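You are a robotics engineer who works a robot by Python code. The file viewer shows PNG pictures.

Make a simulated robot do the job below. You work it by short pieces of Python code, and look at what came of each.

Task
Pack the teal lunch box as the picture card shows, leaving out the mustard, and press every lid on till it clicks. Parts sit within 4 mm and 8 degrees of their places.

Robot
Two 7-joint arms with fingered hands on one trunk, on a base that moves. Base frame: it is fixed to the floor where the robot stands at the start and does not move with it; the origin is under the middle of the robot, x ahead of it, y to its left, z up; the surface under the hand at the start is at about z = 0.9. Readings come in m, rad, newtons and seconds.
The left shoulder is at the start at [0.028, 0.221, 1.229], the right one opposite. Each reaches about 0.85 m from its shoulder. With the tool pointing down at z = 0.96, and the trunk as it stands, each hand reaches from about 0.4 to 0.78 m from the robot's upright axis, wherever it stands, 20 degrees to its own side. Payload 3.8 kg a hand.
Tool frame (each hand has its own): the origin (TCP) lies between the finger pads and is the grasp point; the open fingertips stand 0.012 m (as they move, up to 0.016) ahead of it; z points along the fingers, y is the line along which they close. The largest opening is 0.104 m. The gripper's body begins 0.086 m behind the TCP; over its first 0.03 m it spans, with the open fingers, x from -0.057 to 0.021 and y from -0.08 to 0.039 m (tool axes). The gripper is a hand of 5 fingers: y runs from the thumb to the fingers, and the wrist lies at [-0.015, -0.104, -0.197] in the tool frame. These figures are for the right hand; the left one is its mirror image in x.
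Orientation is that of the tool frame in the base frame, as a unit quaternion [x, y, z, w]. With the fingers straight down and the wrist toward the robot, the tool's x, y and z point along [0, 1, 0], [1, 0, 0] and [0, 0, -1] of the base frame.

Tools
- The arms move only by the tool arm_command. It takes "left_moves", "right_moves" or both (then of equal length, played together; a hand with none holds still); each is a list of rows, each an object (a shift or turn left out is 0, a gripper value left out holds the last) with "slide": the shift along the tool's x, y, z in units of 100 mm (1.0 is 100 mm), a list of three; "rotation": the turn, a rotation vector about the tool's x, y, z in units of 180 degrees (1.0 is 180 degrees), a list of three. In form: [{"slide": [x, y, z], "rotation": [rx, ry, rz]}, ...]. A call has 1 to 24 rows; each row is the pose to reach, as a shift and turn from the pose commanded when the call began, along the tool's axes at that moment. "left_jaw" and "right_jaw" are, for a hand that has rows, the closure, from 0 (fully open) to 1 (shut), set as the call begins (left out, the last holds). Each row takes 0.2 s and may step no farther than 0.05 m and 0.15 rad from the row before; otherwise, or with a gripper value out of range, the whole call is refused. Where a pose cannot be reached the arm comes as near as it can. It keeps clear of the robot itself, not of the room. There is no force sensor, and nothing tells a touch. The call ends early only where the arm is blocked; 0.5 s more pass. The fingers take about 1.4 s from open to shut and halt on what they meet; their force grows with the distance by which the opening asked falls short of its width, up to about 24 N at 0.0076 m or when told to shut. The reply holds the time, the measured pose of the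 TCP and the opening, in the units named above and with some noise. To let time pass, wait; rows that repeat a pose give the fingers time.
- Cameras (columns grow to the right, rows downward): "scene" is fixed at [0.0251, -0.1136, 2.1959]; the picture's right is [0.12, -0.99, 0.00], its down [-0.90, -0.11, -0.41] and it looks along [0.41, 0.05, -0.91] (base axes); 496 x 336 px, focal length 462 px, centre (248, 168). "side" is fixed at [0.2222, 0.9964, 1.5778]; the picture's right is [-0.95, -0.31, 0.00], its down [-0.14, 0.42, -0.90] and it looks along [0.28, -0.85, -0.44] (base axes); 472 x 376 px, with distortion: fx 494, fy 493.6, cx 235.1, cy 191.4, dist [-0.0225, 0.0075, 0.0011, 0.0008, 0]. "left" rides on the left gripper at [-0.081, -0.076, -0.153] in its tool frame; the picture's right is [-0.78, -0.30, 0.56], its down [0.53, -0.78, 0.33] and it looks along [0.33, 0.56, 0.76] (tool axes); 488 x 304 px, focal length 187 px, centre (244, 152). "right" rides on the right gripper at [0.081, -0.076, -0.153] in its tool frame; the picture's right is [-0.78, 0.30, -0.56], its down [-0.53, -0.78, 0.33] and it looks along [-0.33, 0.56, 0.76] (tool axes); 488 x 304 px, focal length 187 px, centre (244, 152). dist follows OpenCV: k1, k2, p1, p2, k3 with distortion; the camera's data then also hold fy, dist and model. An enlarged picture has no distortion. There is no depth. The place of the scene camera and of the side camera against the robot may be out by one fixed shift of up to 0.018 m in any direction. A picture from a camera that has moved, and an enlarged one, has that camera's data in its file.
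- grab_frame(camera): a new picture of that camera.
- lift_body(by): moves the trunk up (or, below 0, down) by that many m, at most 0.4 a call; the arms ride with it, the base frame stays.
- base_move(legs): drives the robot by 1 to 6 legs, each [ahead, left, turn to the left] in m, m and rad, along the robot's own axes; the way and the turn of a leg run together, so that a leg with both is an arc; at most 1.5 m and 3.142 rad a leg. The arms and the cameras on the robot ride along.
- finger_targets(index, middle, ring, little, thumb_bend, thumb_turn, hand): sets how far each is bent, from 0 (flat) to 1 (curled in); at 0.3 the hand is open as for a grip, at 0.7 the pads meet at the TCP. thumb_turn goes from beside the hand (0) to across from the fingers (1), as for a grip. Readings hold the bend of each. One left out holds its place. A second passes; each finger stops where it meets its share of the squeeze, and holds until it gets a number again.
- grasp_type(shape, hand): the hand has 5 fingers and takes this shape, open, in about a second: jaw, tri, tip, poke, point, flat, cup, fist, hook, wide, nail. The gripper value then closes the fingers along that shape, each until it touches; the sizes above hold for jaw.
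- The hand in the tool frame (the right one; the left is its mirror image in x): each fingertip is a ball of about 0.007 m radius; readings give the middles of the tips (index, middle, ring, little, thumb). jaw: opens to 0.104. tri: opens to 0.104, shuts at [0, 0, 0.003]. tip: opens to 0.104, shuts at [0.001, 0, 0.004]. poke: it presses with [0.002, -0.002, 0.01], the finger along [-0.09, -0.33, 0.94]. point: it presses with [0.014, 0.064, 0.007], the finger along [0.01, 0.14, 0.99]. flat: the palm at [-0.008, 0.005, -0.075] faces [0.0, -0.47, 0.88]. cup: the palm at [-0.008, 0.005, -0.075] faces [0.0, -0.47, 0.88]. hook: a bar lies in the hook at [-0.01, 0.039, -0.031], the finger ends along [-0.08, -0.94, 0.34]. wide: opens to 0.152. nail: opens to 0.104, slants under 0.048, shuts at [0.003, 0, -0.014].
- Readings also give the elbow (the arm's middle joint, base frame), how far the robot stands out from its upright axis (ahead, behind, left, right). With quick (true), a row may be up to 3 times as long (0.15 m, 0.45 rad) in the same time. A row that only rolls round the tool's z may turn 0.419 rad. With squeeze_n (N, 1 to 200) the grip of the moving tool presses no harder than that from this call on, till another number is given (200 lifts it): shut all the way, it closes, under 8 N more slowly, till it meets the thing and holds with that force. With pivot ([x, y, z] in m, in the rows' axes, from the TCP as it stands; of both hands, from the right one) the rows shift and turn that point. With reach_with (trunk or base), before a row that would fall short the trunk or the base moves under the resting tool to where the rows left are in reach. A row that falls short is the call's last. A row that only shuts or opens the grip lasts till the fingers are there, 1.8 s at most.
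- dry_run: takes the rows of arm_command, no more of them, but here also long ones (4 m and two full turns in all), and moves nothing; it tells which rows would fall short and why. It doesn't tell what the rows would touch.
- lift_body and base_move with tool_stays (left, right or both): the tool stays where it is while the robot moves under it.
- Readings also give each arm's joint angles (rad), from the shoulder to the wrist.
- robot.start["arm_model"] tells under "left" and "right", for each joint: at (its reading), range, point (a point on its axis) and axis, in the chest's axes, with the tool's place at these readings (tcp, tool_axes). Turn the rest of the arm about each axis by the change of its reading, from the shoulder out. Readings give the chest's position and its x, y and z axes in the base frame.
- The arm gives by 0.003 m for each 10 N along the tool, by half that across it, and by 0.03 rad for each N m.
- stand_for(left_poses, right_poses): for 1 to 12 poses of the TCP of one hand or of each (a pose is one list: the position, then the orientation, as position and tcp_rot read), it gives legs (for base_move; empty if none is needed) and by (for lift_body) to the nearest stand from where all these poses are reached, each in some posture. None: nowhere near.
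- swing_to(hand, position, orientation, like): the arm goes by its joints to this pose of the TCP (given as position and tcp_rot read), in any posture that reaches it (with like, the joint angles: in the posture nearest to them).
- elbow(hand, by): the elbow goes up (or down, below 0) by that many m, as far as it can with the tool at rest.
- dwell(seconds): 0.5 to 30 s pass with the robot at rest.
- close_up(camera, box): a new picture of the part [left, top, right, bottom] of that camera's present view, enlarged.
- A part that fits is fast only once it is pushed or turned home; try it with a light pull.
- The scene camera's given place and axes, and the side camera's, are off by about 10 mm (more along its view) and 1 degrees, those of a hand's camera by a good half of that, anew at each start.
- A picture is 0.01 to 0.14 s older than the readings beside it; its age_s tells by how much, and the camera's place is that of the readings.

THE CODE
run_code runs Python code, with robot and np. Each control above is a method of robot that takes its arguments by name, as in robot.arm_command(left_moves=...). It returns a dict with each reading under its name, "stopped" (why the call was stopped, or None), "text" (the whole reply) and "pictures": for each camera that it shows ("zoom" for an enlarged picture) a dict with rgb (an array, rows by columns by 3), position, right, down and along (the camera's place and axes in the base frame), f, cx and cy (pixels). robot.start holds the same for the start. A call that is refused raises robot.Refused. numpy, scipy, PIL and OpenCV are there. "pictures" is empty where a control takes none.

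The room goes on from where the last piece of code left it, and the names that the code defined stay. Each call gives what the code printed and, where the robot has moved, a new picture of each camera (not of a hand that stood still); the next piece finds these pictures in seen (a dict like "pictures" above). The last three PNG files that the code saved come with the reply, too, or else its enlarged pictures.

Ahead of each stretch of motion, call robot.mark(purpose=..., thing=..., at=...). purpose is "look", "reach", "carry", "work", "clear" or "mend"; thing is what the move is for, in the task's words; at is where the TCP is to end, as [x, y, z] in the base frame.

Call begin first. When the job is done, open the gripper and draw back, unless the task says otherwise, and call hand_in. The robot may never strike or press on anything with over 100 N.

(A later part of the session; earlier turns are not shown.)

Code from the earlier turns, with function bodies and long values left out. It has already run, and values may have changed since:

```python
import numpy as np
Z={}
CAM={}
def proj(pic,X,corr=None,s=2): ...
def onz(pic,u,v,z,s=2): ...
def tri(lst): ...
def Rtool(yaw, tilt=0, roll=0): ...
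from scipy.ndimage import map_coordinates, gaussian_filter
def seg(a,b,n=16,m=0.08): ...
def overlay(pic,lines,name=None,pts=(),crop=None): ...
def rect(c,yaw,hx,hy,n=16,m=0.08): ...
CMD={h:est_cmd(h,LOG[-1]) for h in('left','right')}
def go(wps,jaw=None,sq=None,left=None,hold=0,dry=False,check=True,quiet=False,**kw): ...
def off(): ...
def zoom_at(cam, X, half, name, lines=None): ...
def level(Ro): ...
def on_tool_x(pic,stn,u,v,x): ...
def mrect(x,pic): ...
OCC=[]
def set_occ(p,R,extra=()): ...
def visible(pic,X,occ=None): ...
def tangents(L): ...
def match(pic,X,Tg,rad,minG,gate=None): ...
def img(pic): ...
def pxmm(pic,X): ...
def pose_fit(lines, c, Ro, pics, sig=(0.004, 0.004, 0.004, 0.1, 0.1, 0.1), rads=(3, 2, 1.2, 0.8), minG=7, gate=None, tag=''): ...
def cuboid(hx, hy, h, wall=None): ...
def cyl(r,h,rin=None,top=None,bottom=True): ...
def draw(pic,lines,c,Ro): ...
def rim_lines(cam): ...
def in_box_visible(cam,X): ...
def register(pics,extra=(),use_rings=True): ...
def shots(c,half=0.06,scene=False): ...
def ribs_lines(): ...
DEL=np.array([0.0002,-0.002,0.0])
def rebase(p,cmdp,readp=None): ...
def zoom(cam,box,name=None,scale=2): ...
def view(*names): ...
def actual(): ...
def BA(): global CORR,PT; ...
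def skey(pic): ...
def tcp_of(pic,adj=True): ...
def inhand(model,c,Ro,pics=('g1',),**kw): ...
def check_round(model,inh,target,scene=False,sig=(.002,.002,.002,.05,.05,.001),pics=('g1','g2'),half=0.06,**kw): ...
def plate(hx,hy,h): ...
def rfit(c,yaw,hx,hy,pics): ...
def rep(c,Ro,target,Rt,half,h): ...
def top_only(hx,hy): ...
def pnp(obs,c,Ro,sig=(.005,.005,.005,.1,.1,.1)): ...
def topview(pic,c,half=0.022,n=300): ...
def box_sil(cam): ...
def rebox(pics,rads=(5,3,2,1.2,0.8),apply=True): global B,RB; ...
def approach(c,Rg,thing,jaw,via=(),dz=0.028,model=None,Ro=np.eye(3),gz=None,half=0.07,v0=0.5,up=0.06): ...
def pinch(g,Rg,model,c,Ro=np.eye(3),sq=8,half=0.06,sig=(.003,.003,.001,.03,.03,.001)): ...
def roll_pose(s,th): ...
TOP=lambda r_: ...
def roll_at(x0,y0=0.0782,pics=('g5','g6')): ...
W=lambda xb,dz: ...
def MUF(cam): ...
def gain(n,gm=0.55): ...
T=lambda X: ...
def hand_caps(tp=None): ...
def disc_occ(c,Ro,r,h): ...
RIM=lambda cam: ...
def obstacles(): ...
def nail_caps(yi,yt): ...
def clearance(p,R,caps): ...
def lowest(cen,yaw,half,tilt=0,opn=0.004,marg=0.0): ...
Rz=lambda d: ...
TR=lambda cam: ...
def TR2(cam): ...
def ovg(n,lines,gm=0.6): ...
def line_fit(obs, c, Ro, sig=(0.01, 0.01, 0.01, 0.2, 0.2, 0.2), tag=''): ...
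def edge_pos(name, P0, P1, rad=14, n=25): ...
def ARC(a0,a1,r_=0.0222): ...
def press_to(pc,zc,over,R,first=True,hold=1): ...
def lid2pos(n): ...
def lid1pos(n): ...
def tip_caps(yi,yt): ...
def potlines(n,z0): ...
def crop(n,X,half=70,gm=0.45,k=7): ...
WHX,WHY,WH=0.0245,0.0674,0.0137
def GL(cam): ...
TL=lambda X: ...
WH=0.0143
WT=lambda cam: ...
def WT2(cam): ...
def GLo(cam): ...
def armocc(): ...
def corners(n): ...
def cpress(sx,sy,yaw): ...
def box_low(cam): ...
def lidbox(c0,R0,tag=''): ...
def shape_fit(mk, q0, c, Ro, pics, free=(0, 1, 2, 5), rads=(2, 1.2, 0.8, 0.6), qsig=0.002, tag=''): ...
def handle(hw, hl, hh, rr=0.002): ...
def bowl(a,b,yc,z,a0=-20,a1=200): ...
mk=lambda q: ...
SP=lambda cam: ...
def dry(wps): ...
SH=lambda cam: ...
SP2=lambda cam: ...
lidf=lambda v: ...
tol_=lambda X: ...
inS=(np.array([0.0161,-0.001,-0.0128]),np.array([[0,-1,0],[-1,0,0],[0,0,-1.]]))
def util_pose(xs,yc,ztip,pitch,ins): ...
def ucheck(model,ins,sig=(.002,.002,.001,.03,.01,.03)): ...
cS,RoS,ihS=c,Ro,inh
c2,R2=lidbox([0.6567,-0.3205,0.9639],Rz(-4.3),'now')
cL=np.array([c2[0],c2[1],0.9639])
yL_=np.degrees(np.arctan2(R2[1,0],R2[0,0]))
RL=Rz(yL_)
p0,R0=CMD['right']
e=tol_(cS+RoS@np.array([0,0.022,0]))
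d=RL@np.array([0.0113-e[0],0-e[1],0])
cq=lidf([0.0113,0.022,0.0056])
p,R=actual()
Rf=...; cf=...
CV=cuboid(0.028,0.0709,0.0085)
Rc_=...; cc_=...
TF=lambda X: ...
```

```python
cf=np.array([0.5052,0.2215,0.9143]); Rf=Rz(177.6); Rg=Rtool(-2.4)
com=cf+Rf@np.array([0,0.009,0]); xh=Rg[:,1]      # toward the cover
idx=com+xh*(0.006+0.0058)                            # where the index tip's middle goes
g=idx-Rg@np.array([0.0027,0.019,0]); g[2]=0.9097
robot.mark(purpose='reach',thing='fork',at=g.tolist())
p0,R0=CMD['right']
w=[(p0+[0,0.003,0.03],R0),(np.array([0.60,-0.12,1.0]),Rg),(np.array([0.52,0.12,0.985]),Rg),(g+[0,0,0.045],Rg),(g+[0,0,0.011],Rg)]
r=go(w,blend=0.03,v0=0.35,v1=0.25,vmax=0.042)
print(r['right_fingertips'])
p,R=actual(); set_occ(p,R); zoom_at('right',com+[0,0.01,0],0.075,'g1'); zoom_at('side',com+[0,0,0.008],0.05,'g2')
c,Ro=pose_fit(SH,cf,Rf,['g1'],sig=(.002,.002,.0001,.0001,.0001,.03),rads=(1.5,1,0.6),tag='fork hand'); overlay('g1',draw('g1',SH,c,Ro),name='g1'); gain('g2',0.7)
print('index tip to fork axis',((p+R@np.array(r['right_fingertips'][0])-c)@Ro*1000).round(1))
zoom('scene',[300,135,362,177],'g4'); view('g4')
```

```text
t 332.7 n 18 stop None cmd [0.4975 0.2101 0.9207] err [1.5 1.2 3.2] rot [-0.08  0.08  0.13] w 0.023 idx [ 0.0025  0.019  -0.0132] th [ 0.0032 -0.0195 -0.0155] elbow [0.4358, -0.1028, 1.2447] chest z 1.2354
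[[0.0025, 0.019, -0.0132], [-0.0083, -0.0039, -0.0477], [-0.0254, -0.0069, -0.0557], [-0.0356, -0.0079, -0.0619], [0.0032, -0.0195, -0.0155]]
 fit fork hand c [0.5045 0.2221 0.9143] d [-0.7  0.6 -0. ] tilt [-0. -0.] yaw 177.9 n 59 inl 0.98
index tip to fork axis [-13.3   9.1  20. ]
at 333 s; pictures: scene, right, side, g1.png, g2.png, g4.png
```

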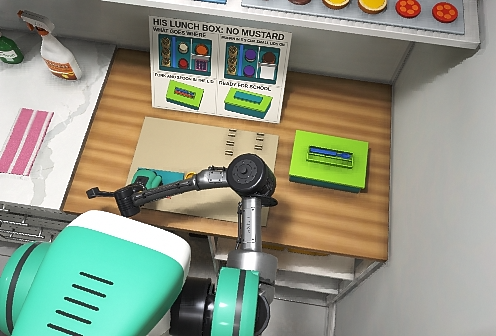

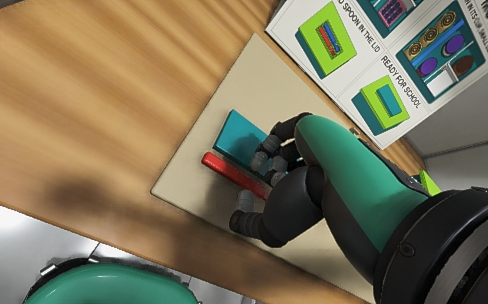

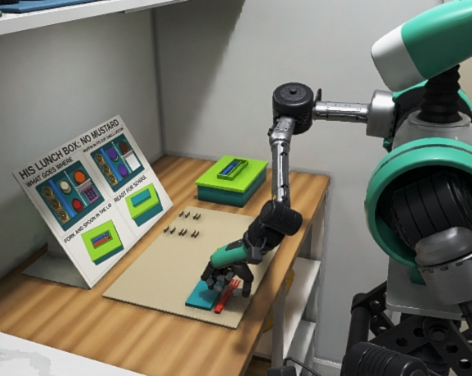

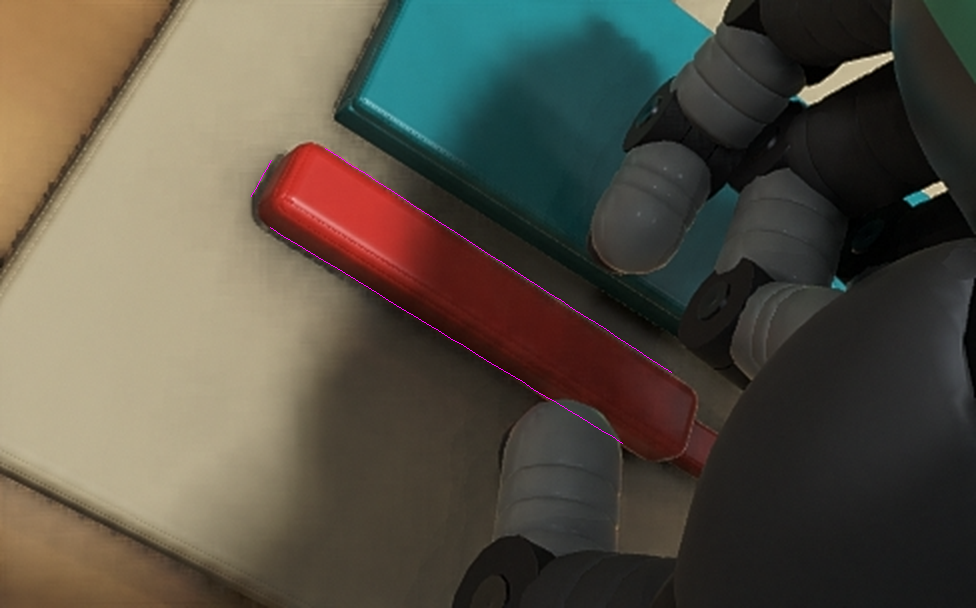

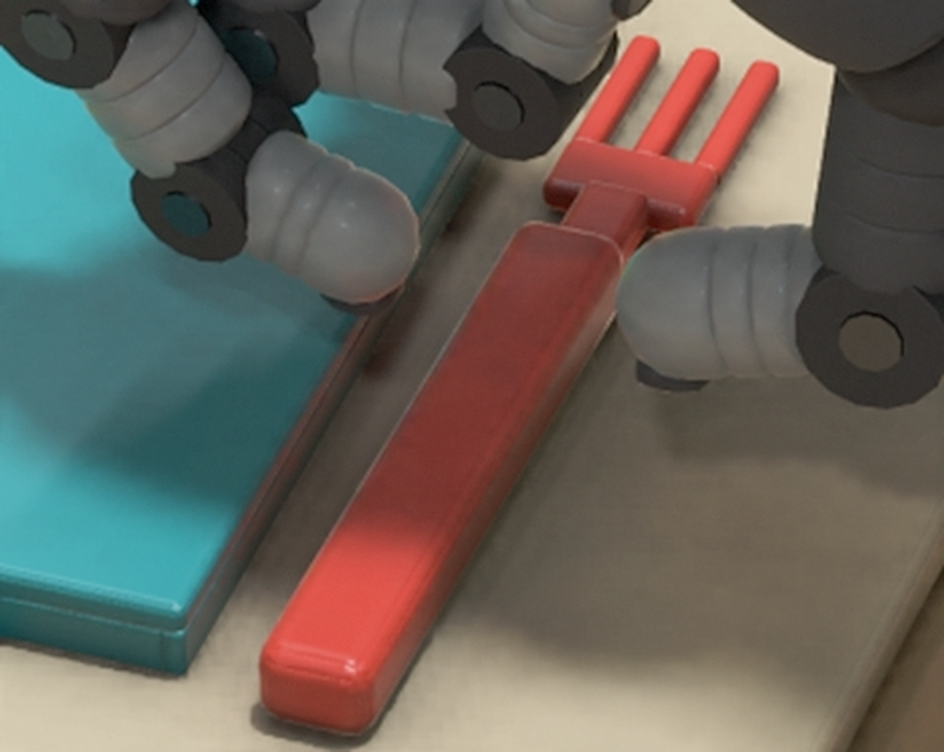

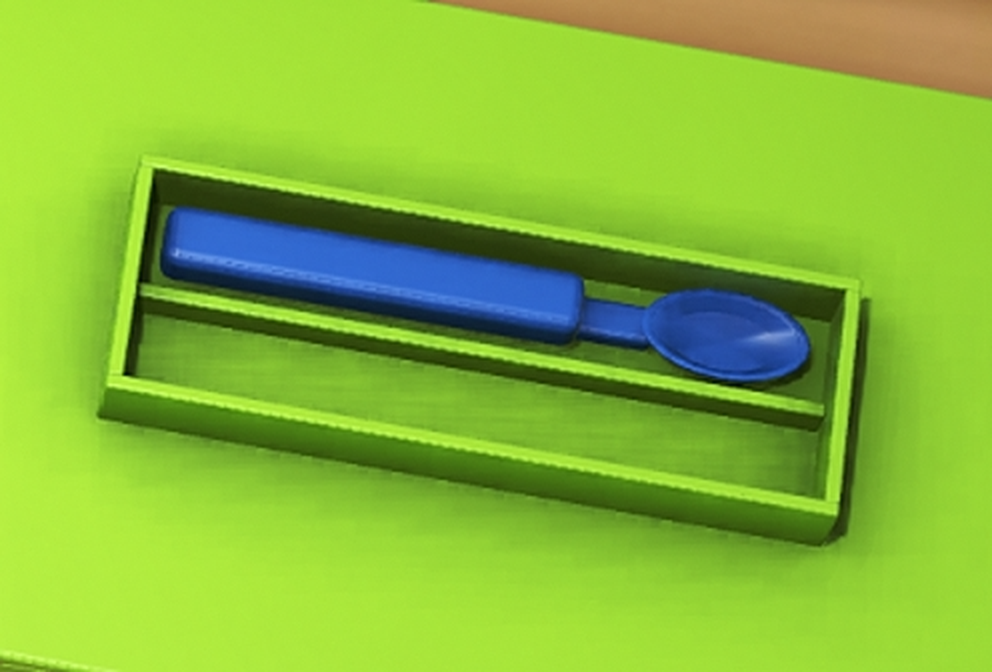

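```python
for i in range(3):
    q=robot.grab_frame(camera='right')['pictures']['right']; print('camera says',(tcp_of(q,adj=False)[0]-Rg@DEL-CMD['right'][0])*1000)
ti=tri([('g1',640,222),('g2',355,238)]); tt=tri([('g1',561,460),('g2',690,302)])
fe=tri([('g1',680,420),('g2',568,226)]); f0=tri([('g1',296,170),('g2',314,662)])
print('index',((ti-cf)@Rf*1000).round(1),'thumb',((tt-cf)@Rf*1000).round(1),'fork top neck end',((fe-cf)@Rf*1000).round(1),'free end',((f0-cf)@Rf*1000).round(1))
print('cover corner',((tri([('g1',355,100),('g2',180,610)])-cf)@Rf*1000).round(1))
p,R=tcp_of('g1'); print(R.T@(ti-p),R.T@(tt-p))
```

```text
camera says [2.6299 1.9443 0.2101]
camera says [2.6299 1.9443 0.2101]
camera says [2.6299 1.9443 0.2101]
index [-12.8   8.   22.9] thumb [26.2  6.7 25.1] fork top neck end [ 2.  35.2  7.7] free end [  0.3 -36.8   4.3]
cover corner [-15.7 -33.6   3.8]
[ 0.003   0.0191 -0.0161] [ 0.0043 -0.0198 -0.0182]
at 333 s; pictures: none, as the robot has not moved
```

```python
p0=CMD['right'][0].copy(); a_=p0-xh*0.0012+[0,0,-0.0123]
robot.mark(purpose='work',thing='fork',at=(a_-xh*0.0255).tolist())
r=go([(a_,Rg),(a_-xh*0.005+[0,0,-0.0012],Rg),(a_-xh*0.0255+[0,0,-0.0013],Rg)],vmax=0.007,v0=0.8,v1=0.5,blend=0.001)
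print(r['right_fingertips'])
c=cf-xh*0.024
p,R=actual(); set_occ(p,R); zoom_at('right',c,0.075,'g1'); zoom_at('side',c+[0,-0.01,0.005],0.055,'g2')
c,Ro=pose_fit(SH,c,Rf,['g1','g2'],sig=(.004,.003,.0003,.0001,.0001,.15),rads=(5,3,1.5,0.8),tag='fork')
for k in('g1','g2'): overlay(k,draw(k,SH,c,Ro),name=k)
```

```text
t 334.4 n 7 stop None cmd [0.4708 0.2112 0.9071] err [ 1.5 -1.4 -1. ] rot [-0.08  0.08  0.13] w 0.023 idx [ 0.0018  0.0195 -0.0142] th [ 0.0032 -0.0195 -0.0155] elbow [0.4383, -0.0957, 1.2299] chest z 1.2314
[[0.0018, 0.0195, -0.0142], [-0.0081, -0.0042, -0.0468], [-0.0254, -0.0069, -0.0557], [-0.0356, -0.0079, -0.0619], [0.0032, -0.0195, -0.0155]]
 fit fork c [0.4788 0.2171 0.9099] d [-2.4 -5.4 -4.4] tilt [-0.  0.] yaw -173.9 n 111 inl 0.89
at 334 s; pictures: scene, right, side, g1.png, g2.png
```

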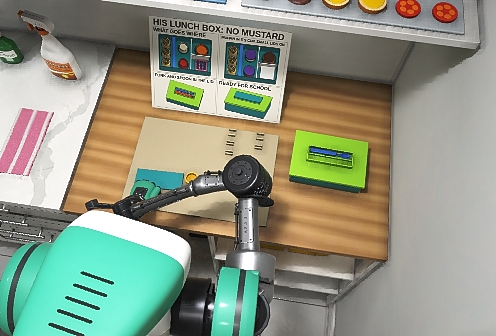

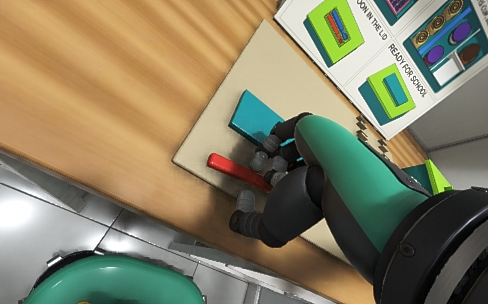

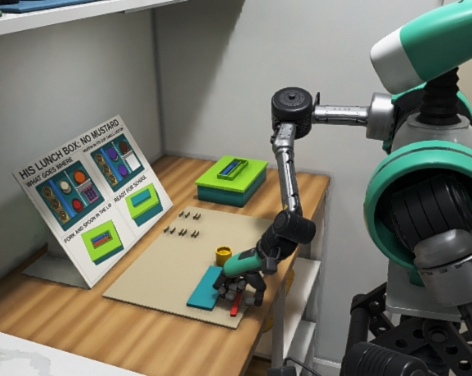

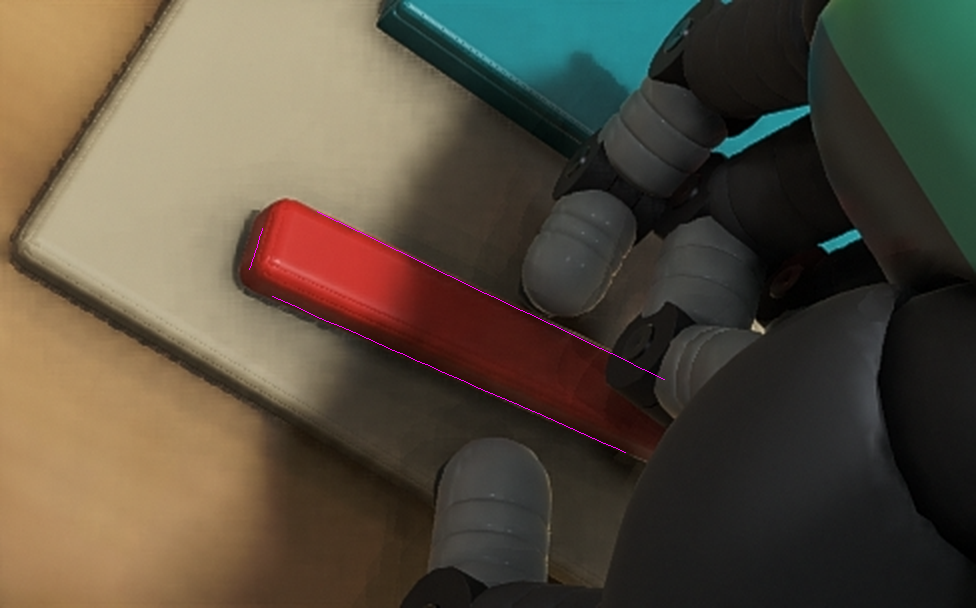

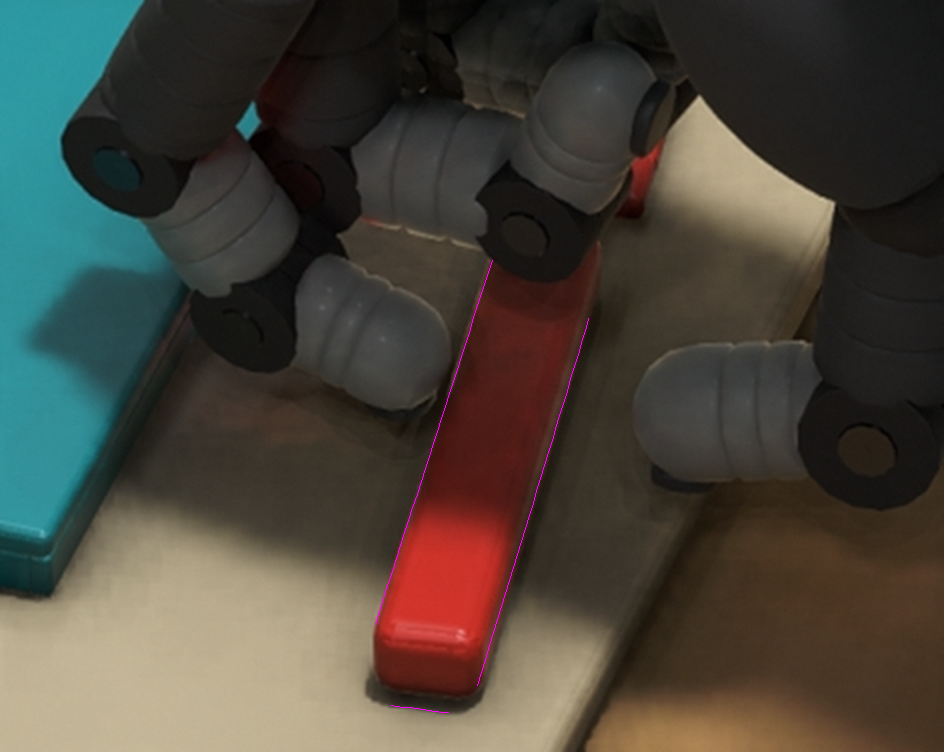

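```python
def chroma(n):
    p=dict(Z[n]); a=gaussian_filter(p['rgb'].astype(float),(0.5,0.5,0)); s=a.sum(2,keepdims=True)+12
    for k in list(p):
        if k.startswith('_') and k not in('_R','_k','_given','_adj'): p.pop(k)
    p['rgb']=np.clip((a+4)/s*330,0,255).astype('uint8'); Z[n+'c']=p; CAM[n+'c']=CAM[n]; return n+'c'
c,Ro=pose_fit(SH,[0.4805,0.2215,0.9143],Rz(186),[chroma('g1'),chroma('g2')],sig=(.004,.003,.0005,.0001,.0001,.1),rads=(3,1.5,0.8),tag='fork')
for k in('g1c','g2c'): overlay(k,draw(k,SH,c,Ro),name=k)
yf=np.degrees(np.arctan2(Ro[1,0],Ro[0,0]))%360-180; com=c+Ro@np.array([0,0.009,0]); print(yf,com,(com-cc_)@Rc_)
```

```text
 fit fork c [0.4781 0.2204 0.9153] d [-2.4 -1.1  1. ] tilt [ 0. -0.] yaw -173.2 n 85 inl 0.88
6.8023329657578415 [0.4792 0.2115 0.9153] [-0.0707  0.0269 -0.0029]
at 334 s; pictures: g1c.png, g2c.png
```

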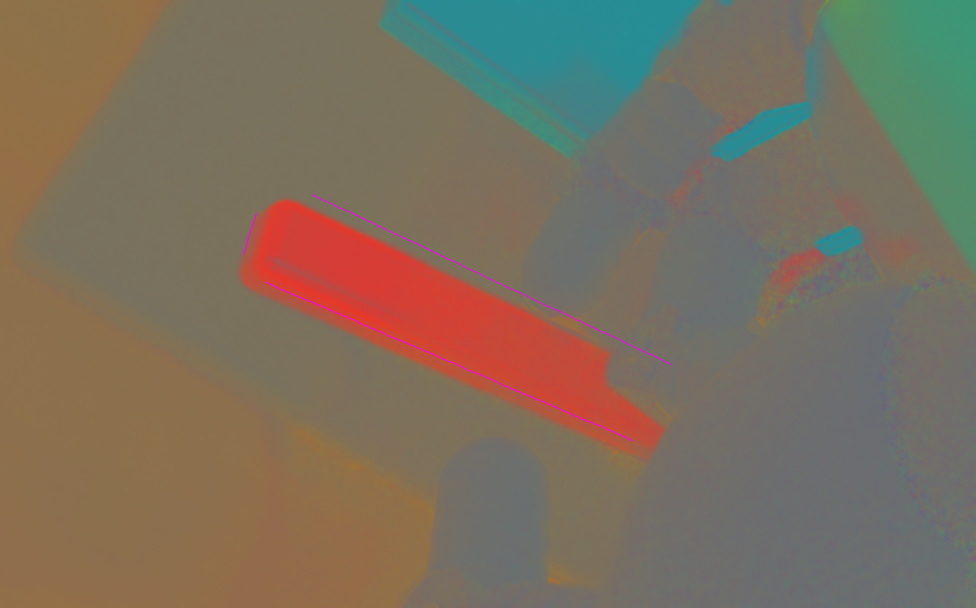

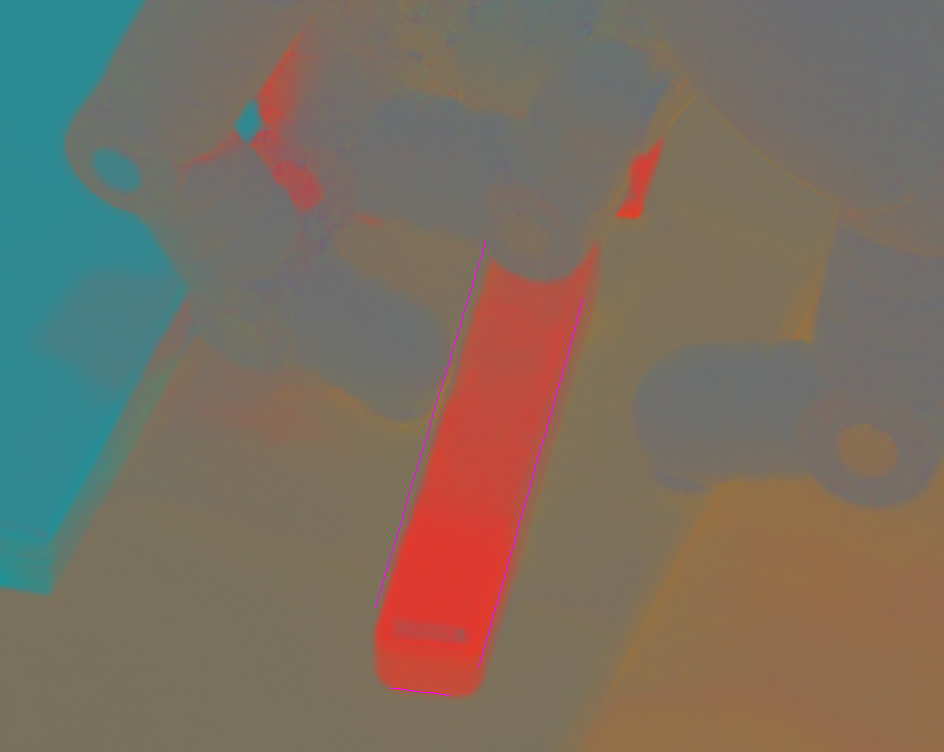

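```python
c,Ro=pose_fit(SH,[0.477,0.2205,0.9143],Rz(186.5),['g1c','g2c'],sig=(.004,.003,.001,.0001,.0001,.1),rads=(3,1.5,0.8),minG=14,tag='fork')
for k in('g1c','g2c'): overlay(k,draw(k,SH,c,Ro),name=k)
yf=np.degrees(np.arctan2(Ro[1,0],Ro[0,0]))%360-180; com=c+Ro@np.array([0,0.009,0]); print(yf,com,(com-cc_)@Rc_)
```

```text
 fit fork c [0.4785 0.2188 0.9102] d [ 1.5 -1.7 -4.1] tilt [0. 0.] yaw -173.8 n 92 inl 0.98
6.245961207026966 [0.4795 0.2099 0.9102] [-0.0704  0.0253 -0.0081]
at 334 s; pictures: g1c.png, g2c.png
```

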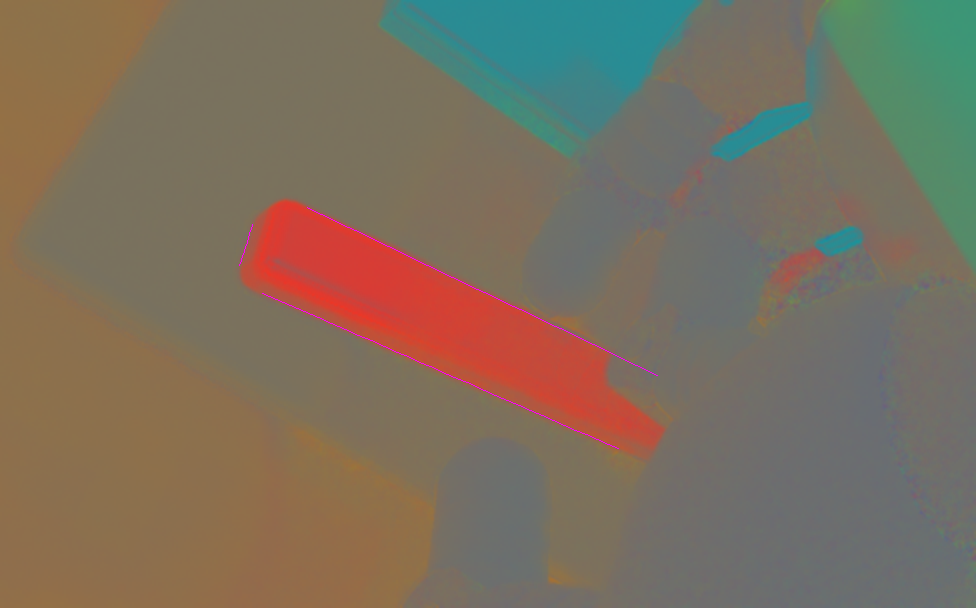

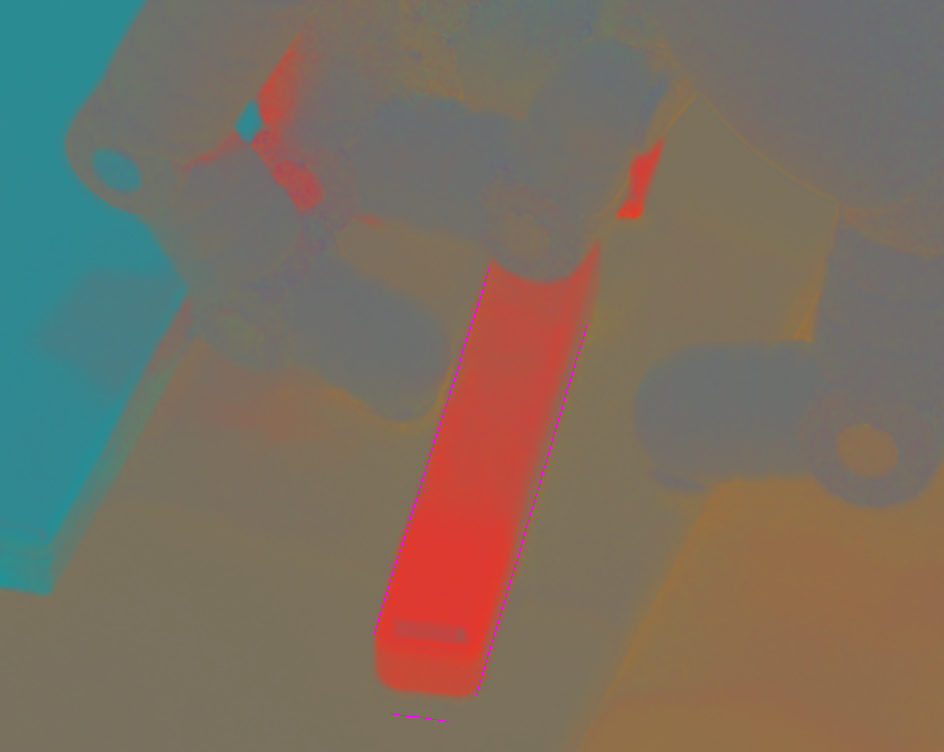

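```python
c,Ro=pose_fit(SH,[0.476,0.221,0.9143],Rz(186.3),['g1c'],sig=(.004,.003,.00002,.0001,.0001,.1),rads=(3,1.5,0.8),minG=14,tag='fork hand')
yf=np.degrees(np.arctan2(Ro[1,0],Ro[0,0]))%360-180; com=c+Ro@np.array([0,0.0085,0]); R1=Rtool(yf)
p,R=tcp_of('g1'); bias=p-CMD['right'][0]; print('bias',bias,yf)
g=np.array([com[0],com[1],0])-R1@np.array([0.003,-0.0012,0])-bias*[1,1,0]; g[2]=0.8998; p0=CMD['right'][0]; print(g-p0)
robot.mark(purpose='reach',thing='fork',at=g.tolist())
r=go([(np.array([g[0],g[1],p0[2]-0.001]),R1),(g,R1)],vmax=0.007,wmax=0.1,v0=0.8,v1=0.4,blend=0.002)
print(r['right_fingertips'])
r=go([],hold=2,jaw=1.0,sq=5)
robot.mark(purpose='carry',thing='fork',at=lidf([-0.0113,0.01,0.007]).tolist())
r=go([(g+[0,0,0.028],R1)],vmax=0.008,v0=0.6,v1=1.0)
def FK(cam):
    return SH(cam)+[seg([s*0.0092,0.052,0],[s*0.0092,0.081,0],14,0.08) for s in(1,-1)]
p,R=actual(); set_occ(p,R); c=p+R@np.array([0.0117,-0.0012,-0.0135]); Ro=R@inS[1]; zoom_at('right',c,0.08,'g1'); zoom_at('side',c+Ro@np.array([0,0.02,0]),0.06,'g2')
c,Ro,inh=inhand(SH,c,Ro,(chroma('g1'),),sig=(.002,.002,.0003,.01,.002,.03),rads=(2.5,1.5,1,0.7),minG=14); print(inh[0],inh[1].round(3))
for k in('g1','g2'): overlay(k,draw(k,FK,c,Ro),name=k)
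```

```text
fit fork hand c [0.4763 0.2199 0.9143] d [ 0.3 -1.1 -0. ] tilt [ 0. -0.] yaw -173.7 n 59 inl 1.00
bias [ 0.0006  0.0001 -0.0006] 6.333174819201531
[ 0.0074 -0.0027 -0.0073]
t 335.5 n 4 stop None cmd [0.4782 0.2085 0.8998] err [0.4 0.2 0.9] rot [-0.15 -0.17  0.15] w 0.0231 idx [ 0.0033  0.0176 -0.0141] th [ 0.0032 -0.0195 -0.0155] elbow [0.4393, -0.109, 1.2343] chest z 1.2314
[[0.0033, 0.0176, -0.0141], [-0.0081, -0.0042, -0.0468], [-0.0254, -0.0069, -0.0557], [-0.0356, -0.0079, -0.0619], [0.0032, -0.0195, -0.0155]]
t 336.4 n 2 stop None cmd [0.4782 0.2085 0.8998] err [0.1 0.4 1. ] rot [-0.08 -0.09  0.15] w 0.0111 idx [ 0.0029  0.0113 -0.0143] th [ 0.0012 -0.014  -0.0149] elbow [0.4393, -0.109, 1.2343] chest z 1.2314
t 338.0 n 5 stop None cmd [0.4782 0.2085 0.9278] err [ 0.5  0.1 -0.3] rot [-0.16 -0.01  0.15] w 0.0086 idx [ 0.0038  0.0114 -0.0137] th [ 0.003  -0.0135 -0.0152] elbow [0.4377, -0.1165, 1.2521] chest z 1.2356
 fit  c [0.4777 0.2201 0.9375] d [ 1.9 -0.3 -3.4] tilt [0.1 0.1] yaw -174.1 n 48 inl 1.00
[ 0.0112  0.0007 -0.0101] [[ 0.011 -1.    -0.002]
 [-1.    -0.011 -0.   ]
 [ 0.     0.002 -1.   ]]
at 338 s; pictures: scene, right, side, g1.png, g2.png
```

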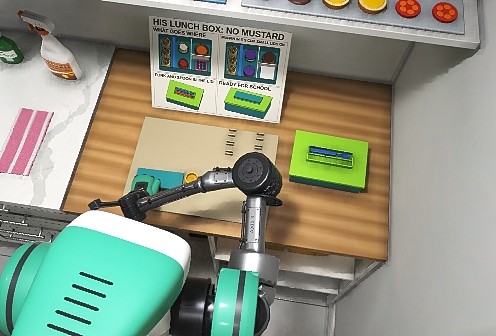

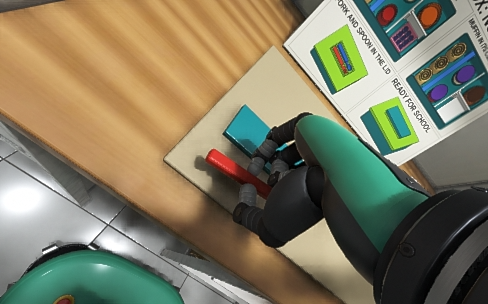

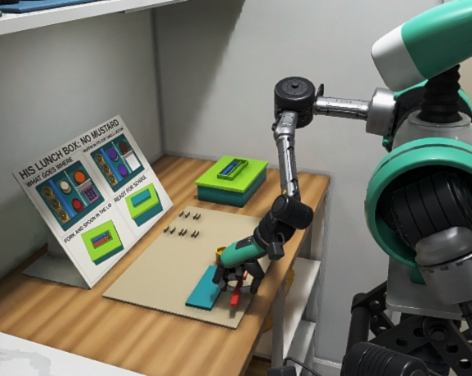

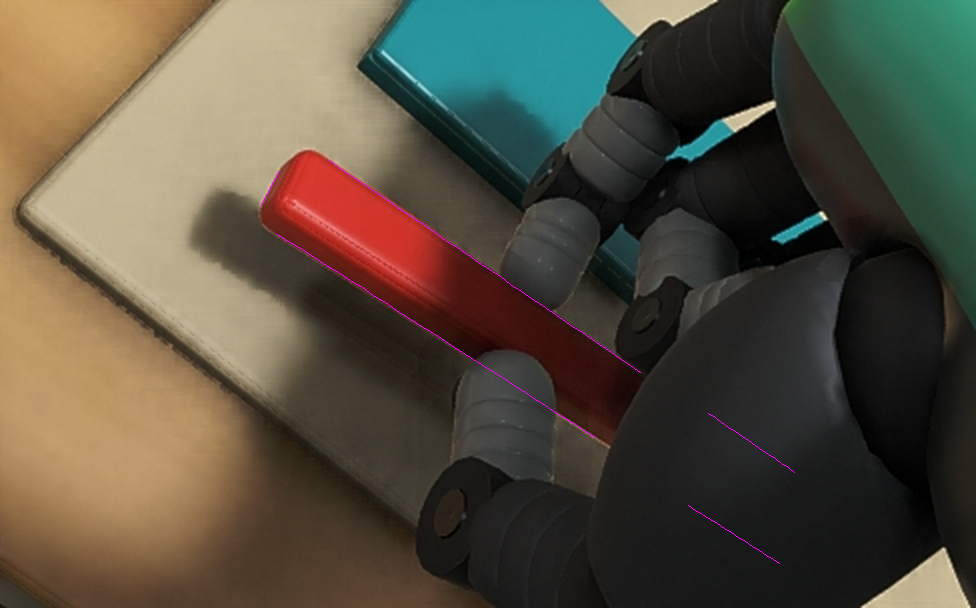

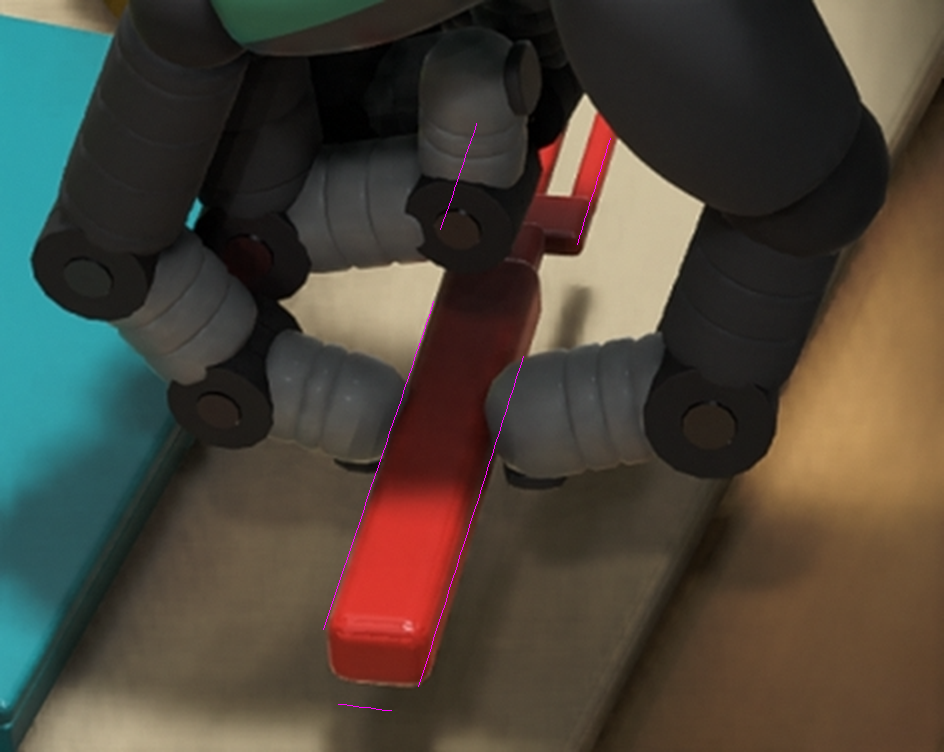

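```python
inF=(np.array([0.012,-0.0018,-0.014]),inh[1])
gF,RF=util_pose(-0.0113,0.0195,0.9790,12,inF); RF=Rz(0.3)@RF
robot.mark(purpose='carry',thing='fork',at=gF.tolist())
p0,R0=CMD['right']
w=[(p0+[0.01,-0.03,0.045],Rtool(4)),(np.array([0.56,0.0,1.0]),Rtool(0,0,4)),(gF+[0,0.02,0.036],RF),(gF+[0,0,0.033],RF),(gF+[0,0,0.017],RF)]
r=go(w,blend=0.025,v0=0.35,v1=0.2,vmax=0.04,wmax=0.13,acc=0.25)
def fcheck(ins):
    p,R=actual(); c=p+R@ins[0]; Ro=R@ins[1]; zoom_at('right',c,0.085,'g1'); zoom_at('side',c+Ro@np.array([0,0.025,0]),0.05,'g2')
    c,Ro,ih=inhand(FK,c,Ro,('g1','g2'),sig=(.002,.002,.001,.03,.01,.03),rads=(2,1.2,0.7)); print(' in hand',ih[0])
    print(' handle end',(tol_(c+Ro@np.array([0,-0.0385,0]))*1000).round(1),'head',(tol_(c+Ro@np.array([0,0.055,0]))*1000).round(1),'tip',(tol_(c+Ro@np.array([0,0.082,0]))*1000).round(1))
    well=[l+[0,0,WH] for l in rect([0,0,0],0,WHX,WHY,n=8,m=0)]; well=[l@RL.T+cL for l in well]
    for k in('g1','g2'): overlay(k,draw(k,FK,c,Ro)+well,name=k)
    return c,Ro,ih
c,Ro,inh=fcheck(inF)
```

```text
t 342.0 n 18 stop None cmd [ 0.6483 -0.3091  0.9877] err [ 1.2 -1.2 -0.4] rot [-0.23 -0.1  -0.22] w 0.0089 idx [ 0.0031  0.0113 -0.0142] th [ 0.0012 -0.0125 -0.0155] elbow [0.2203, -0.404, 1.2424] chest z 1.2365
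 fit  c [ 0.648  -0.3003  1.0037] d [ 0.3 -0.2 -0. ] tilt [12.   3.2] yaw 176.8 n 108 inl 0.99
 in hand [ 0.0119 -0.0015 -0.014 ]
 handle end [-10.8  57.2  47.8] head [-10.1 -34.3  28.5] tip [ -9.8 -60.7  23. ]
at 342 s; pictures: scene, right, side, g1.png, g2.png
```

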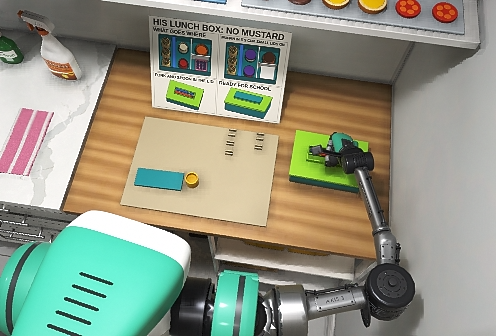

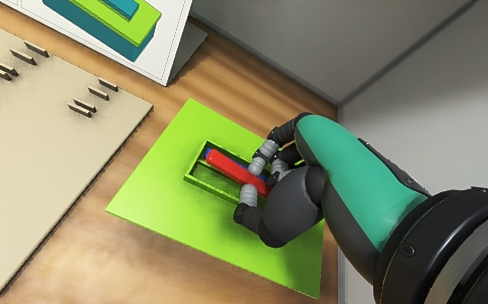

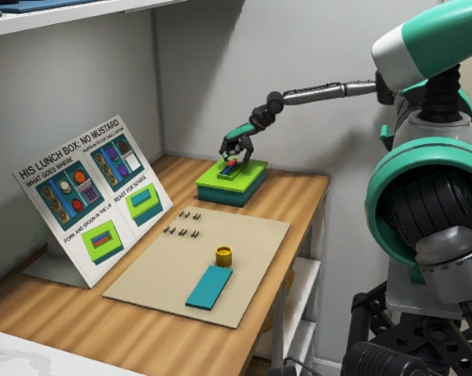

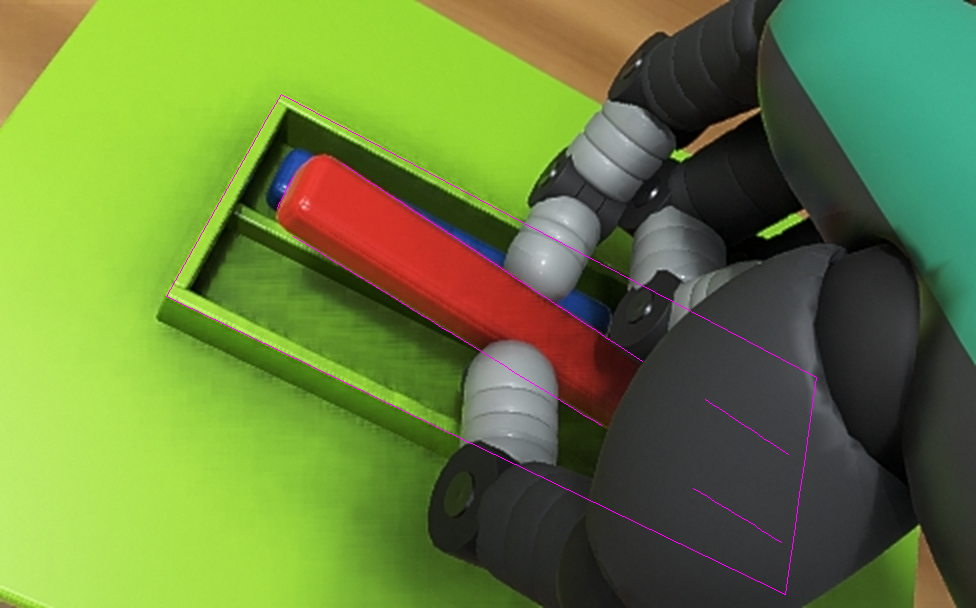

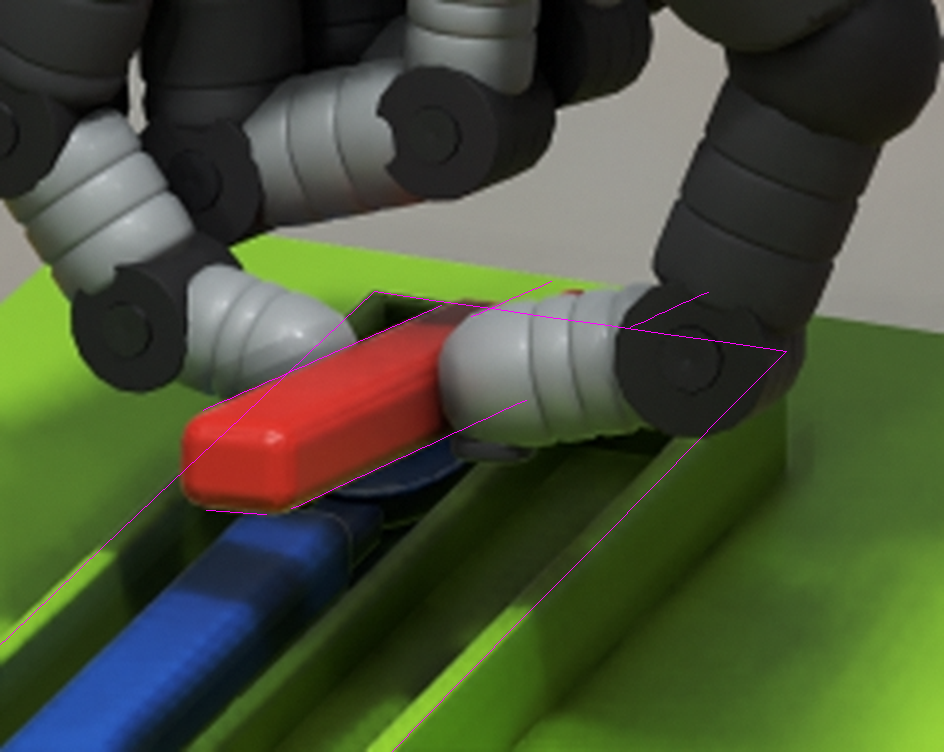

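```python
zoom('scene',[318,140,362,170],'g4'); gain('g4',0.7)
zoom('side',[224,152,244,168],'g7'); 
tipm=np.array([[-0.0076,0.081,0.0012],[0,0.081,0.0012],[0.0076,0.081,0.0012]])
print(proj('g2',tipm@Ro.T+c), proj('g7',tipm@Ro.T+c)); gain('g7',0.6)
```

```text
[[572.7468 269.0062]
 [637.5003 273.2824]
 [702.4774 277.5733]] [[691.0338 290.8777]
 [761.2118 295.5121]
 [831.6323 300.1625]]
at 342 s; pictures: g4.png, g7.png
```

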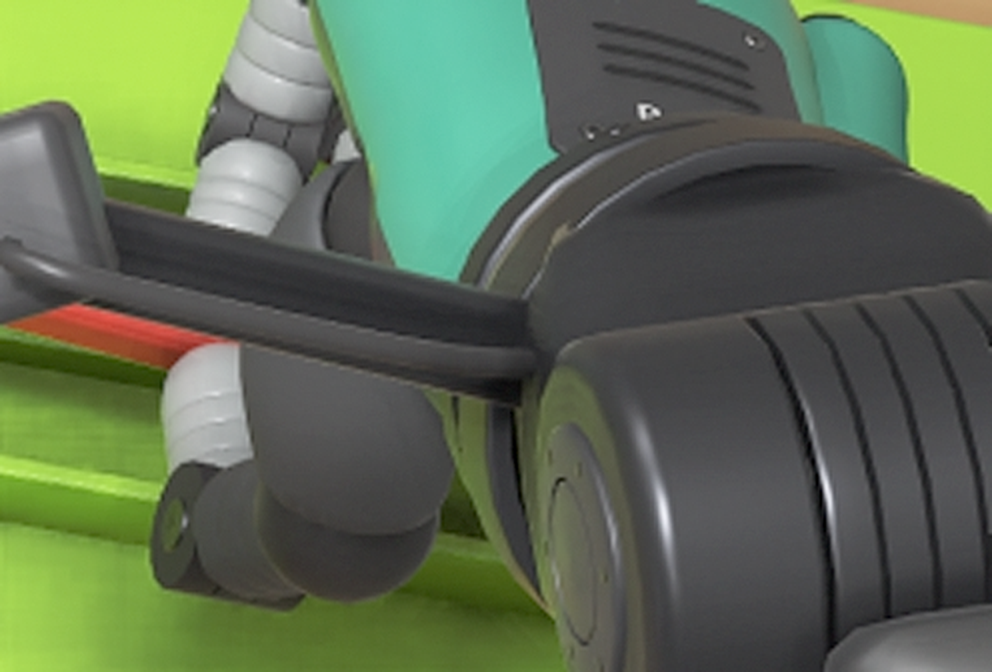

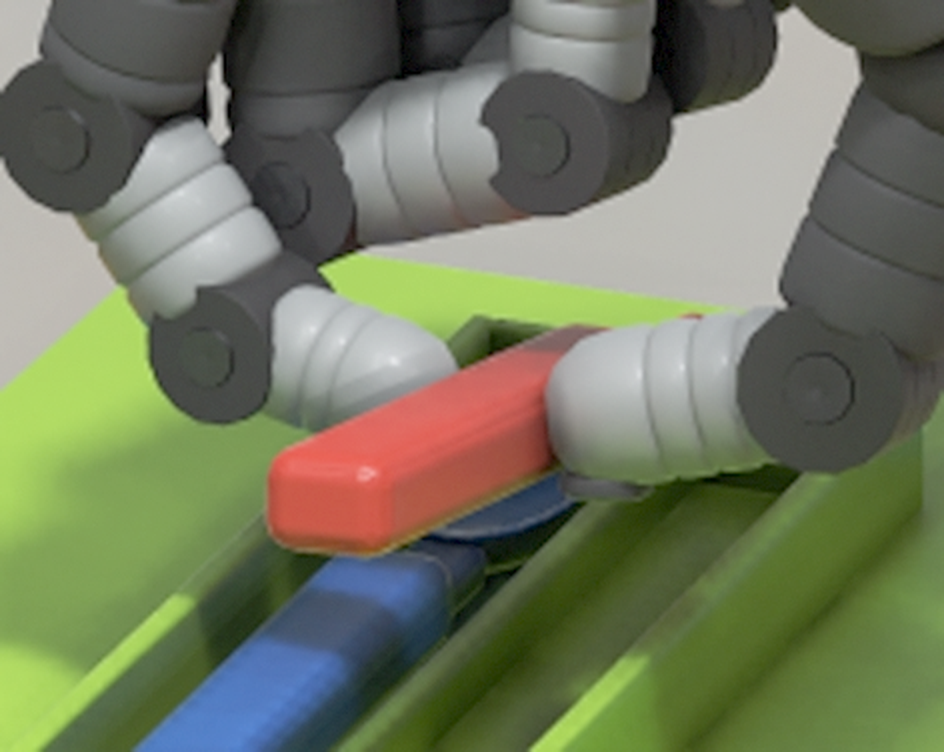

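```python
p0,R0=CMD['right']; d=RL@np.array([-0.0013,0.0002,0])
r=go([(p0+d+[0,0,-0.004],R0),(p0+d+[0,0,-0.016],R0)],vmax=0.006,v0=0.7,v1=0.4,blend=0.001)
c,Ro,inh=fcheck(inh)
zoom('side',[224,154,244,170],'g7'); gain('g7',0.6)
tipm=np.array([[-0.0076,0.081,-0.0014]]); print(proj('g7',tipm@Ro.T+c))
```

```text
t 343.0 n 4 stop None cmd [ 0.647  -0.3088  0.9717] err [-1.1 -1.1  0.1] rot [-0.23 -0.1  -0.22] w 0.0089 idx [ 0.0031  0.0113 -0.0142] th [ 0.0012 -0.0125 -0.0155] elbow [0.2212, -0.4054, 1.2396] chest z 1.2365
 fit  c [ 0.6468 -0.2996  0.9867] d [ 0.6 -0.1 -1. ] tilt [12.5  3.1] yaw 177.5 n 107 inl 1.00
 in hand [ 0.0116 -0.0009 -0.013 ]
 handle end [-12.5  57.6  31. ] head [-10.7 -33.7  11. ] tip [-10.2 -60.    5.2]
[[692.1474 418.2062]]
at 343 s; pictures: scene, right, side, g1.png, g2.png, g7.png
```

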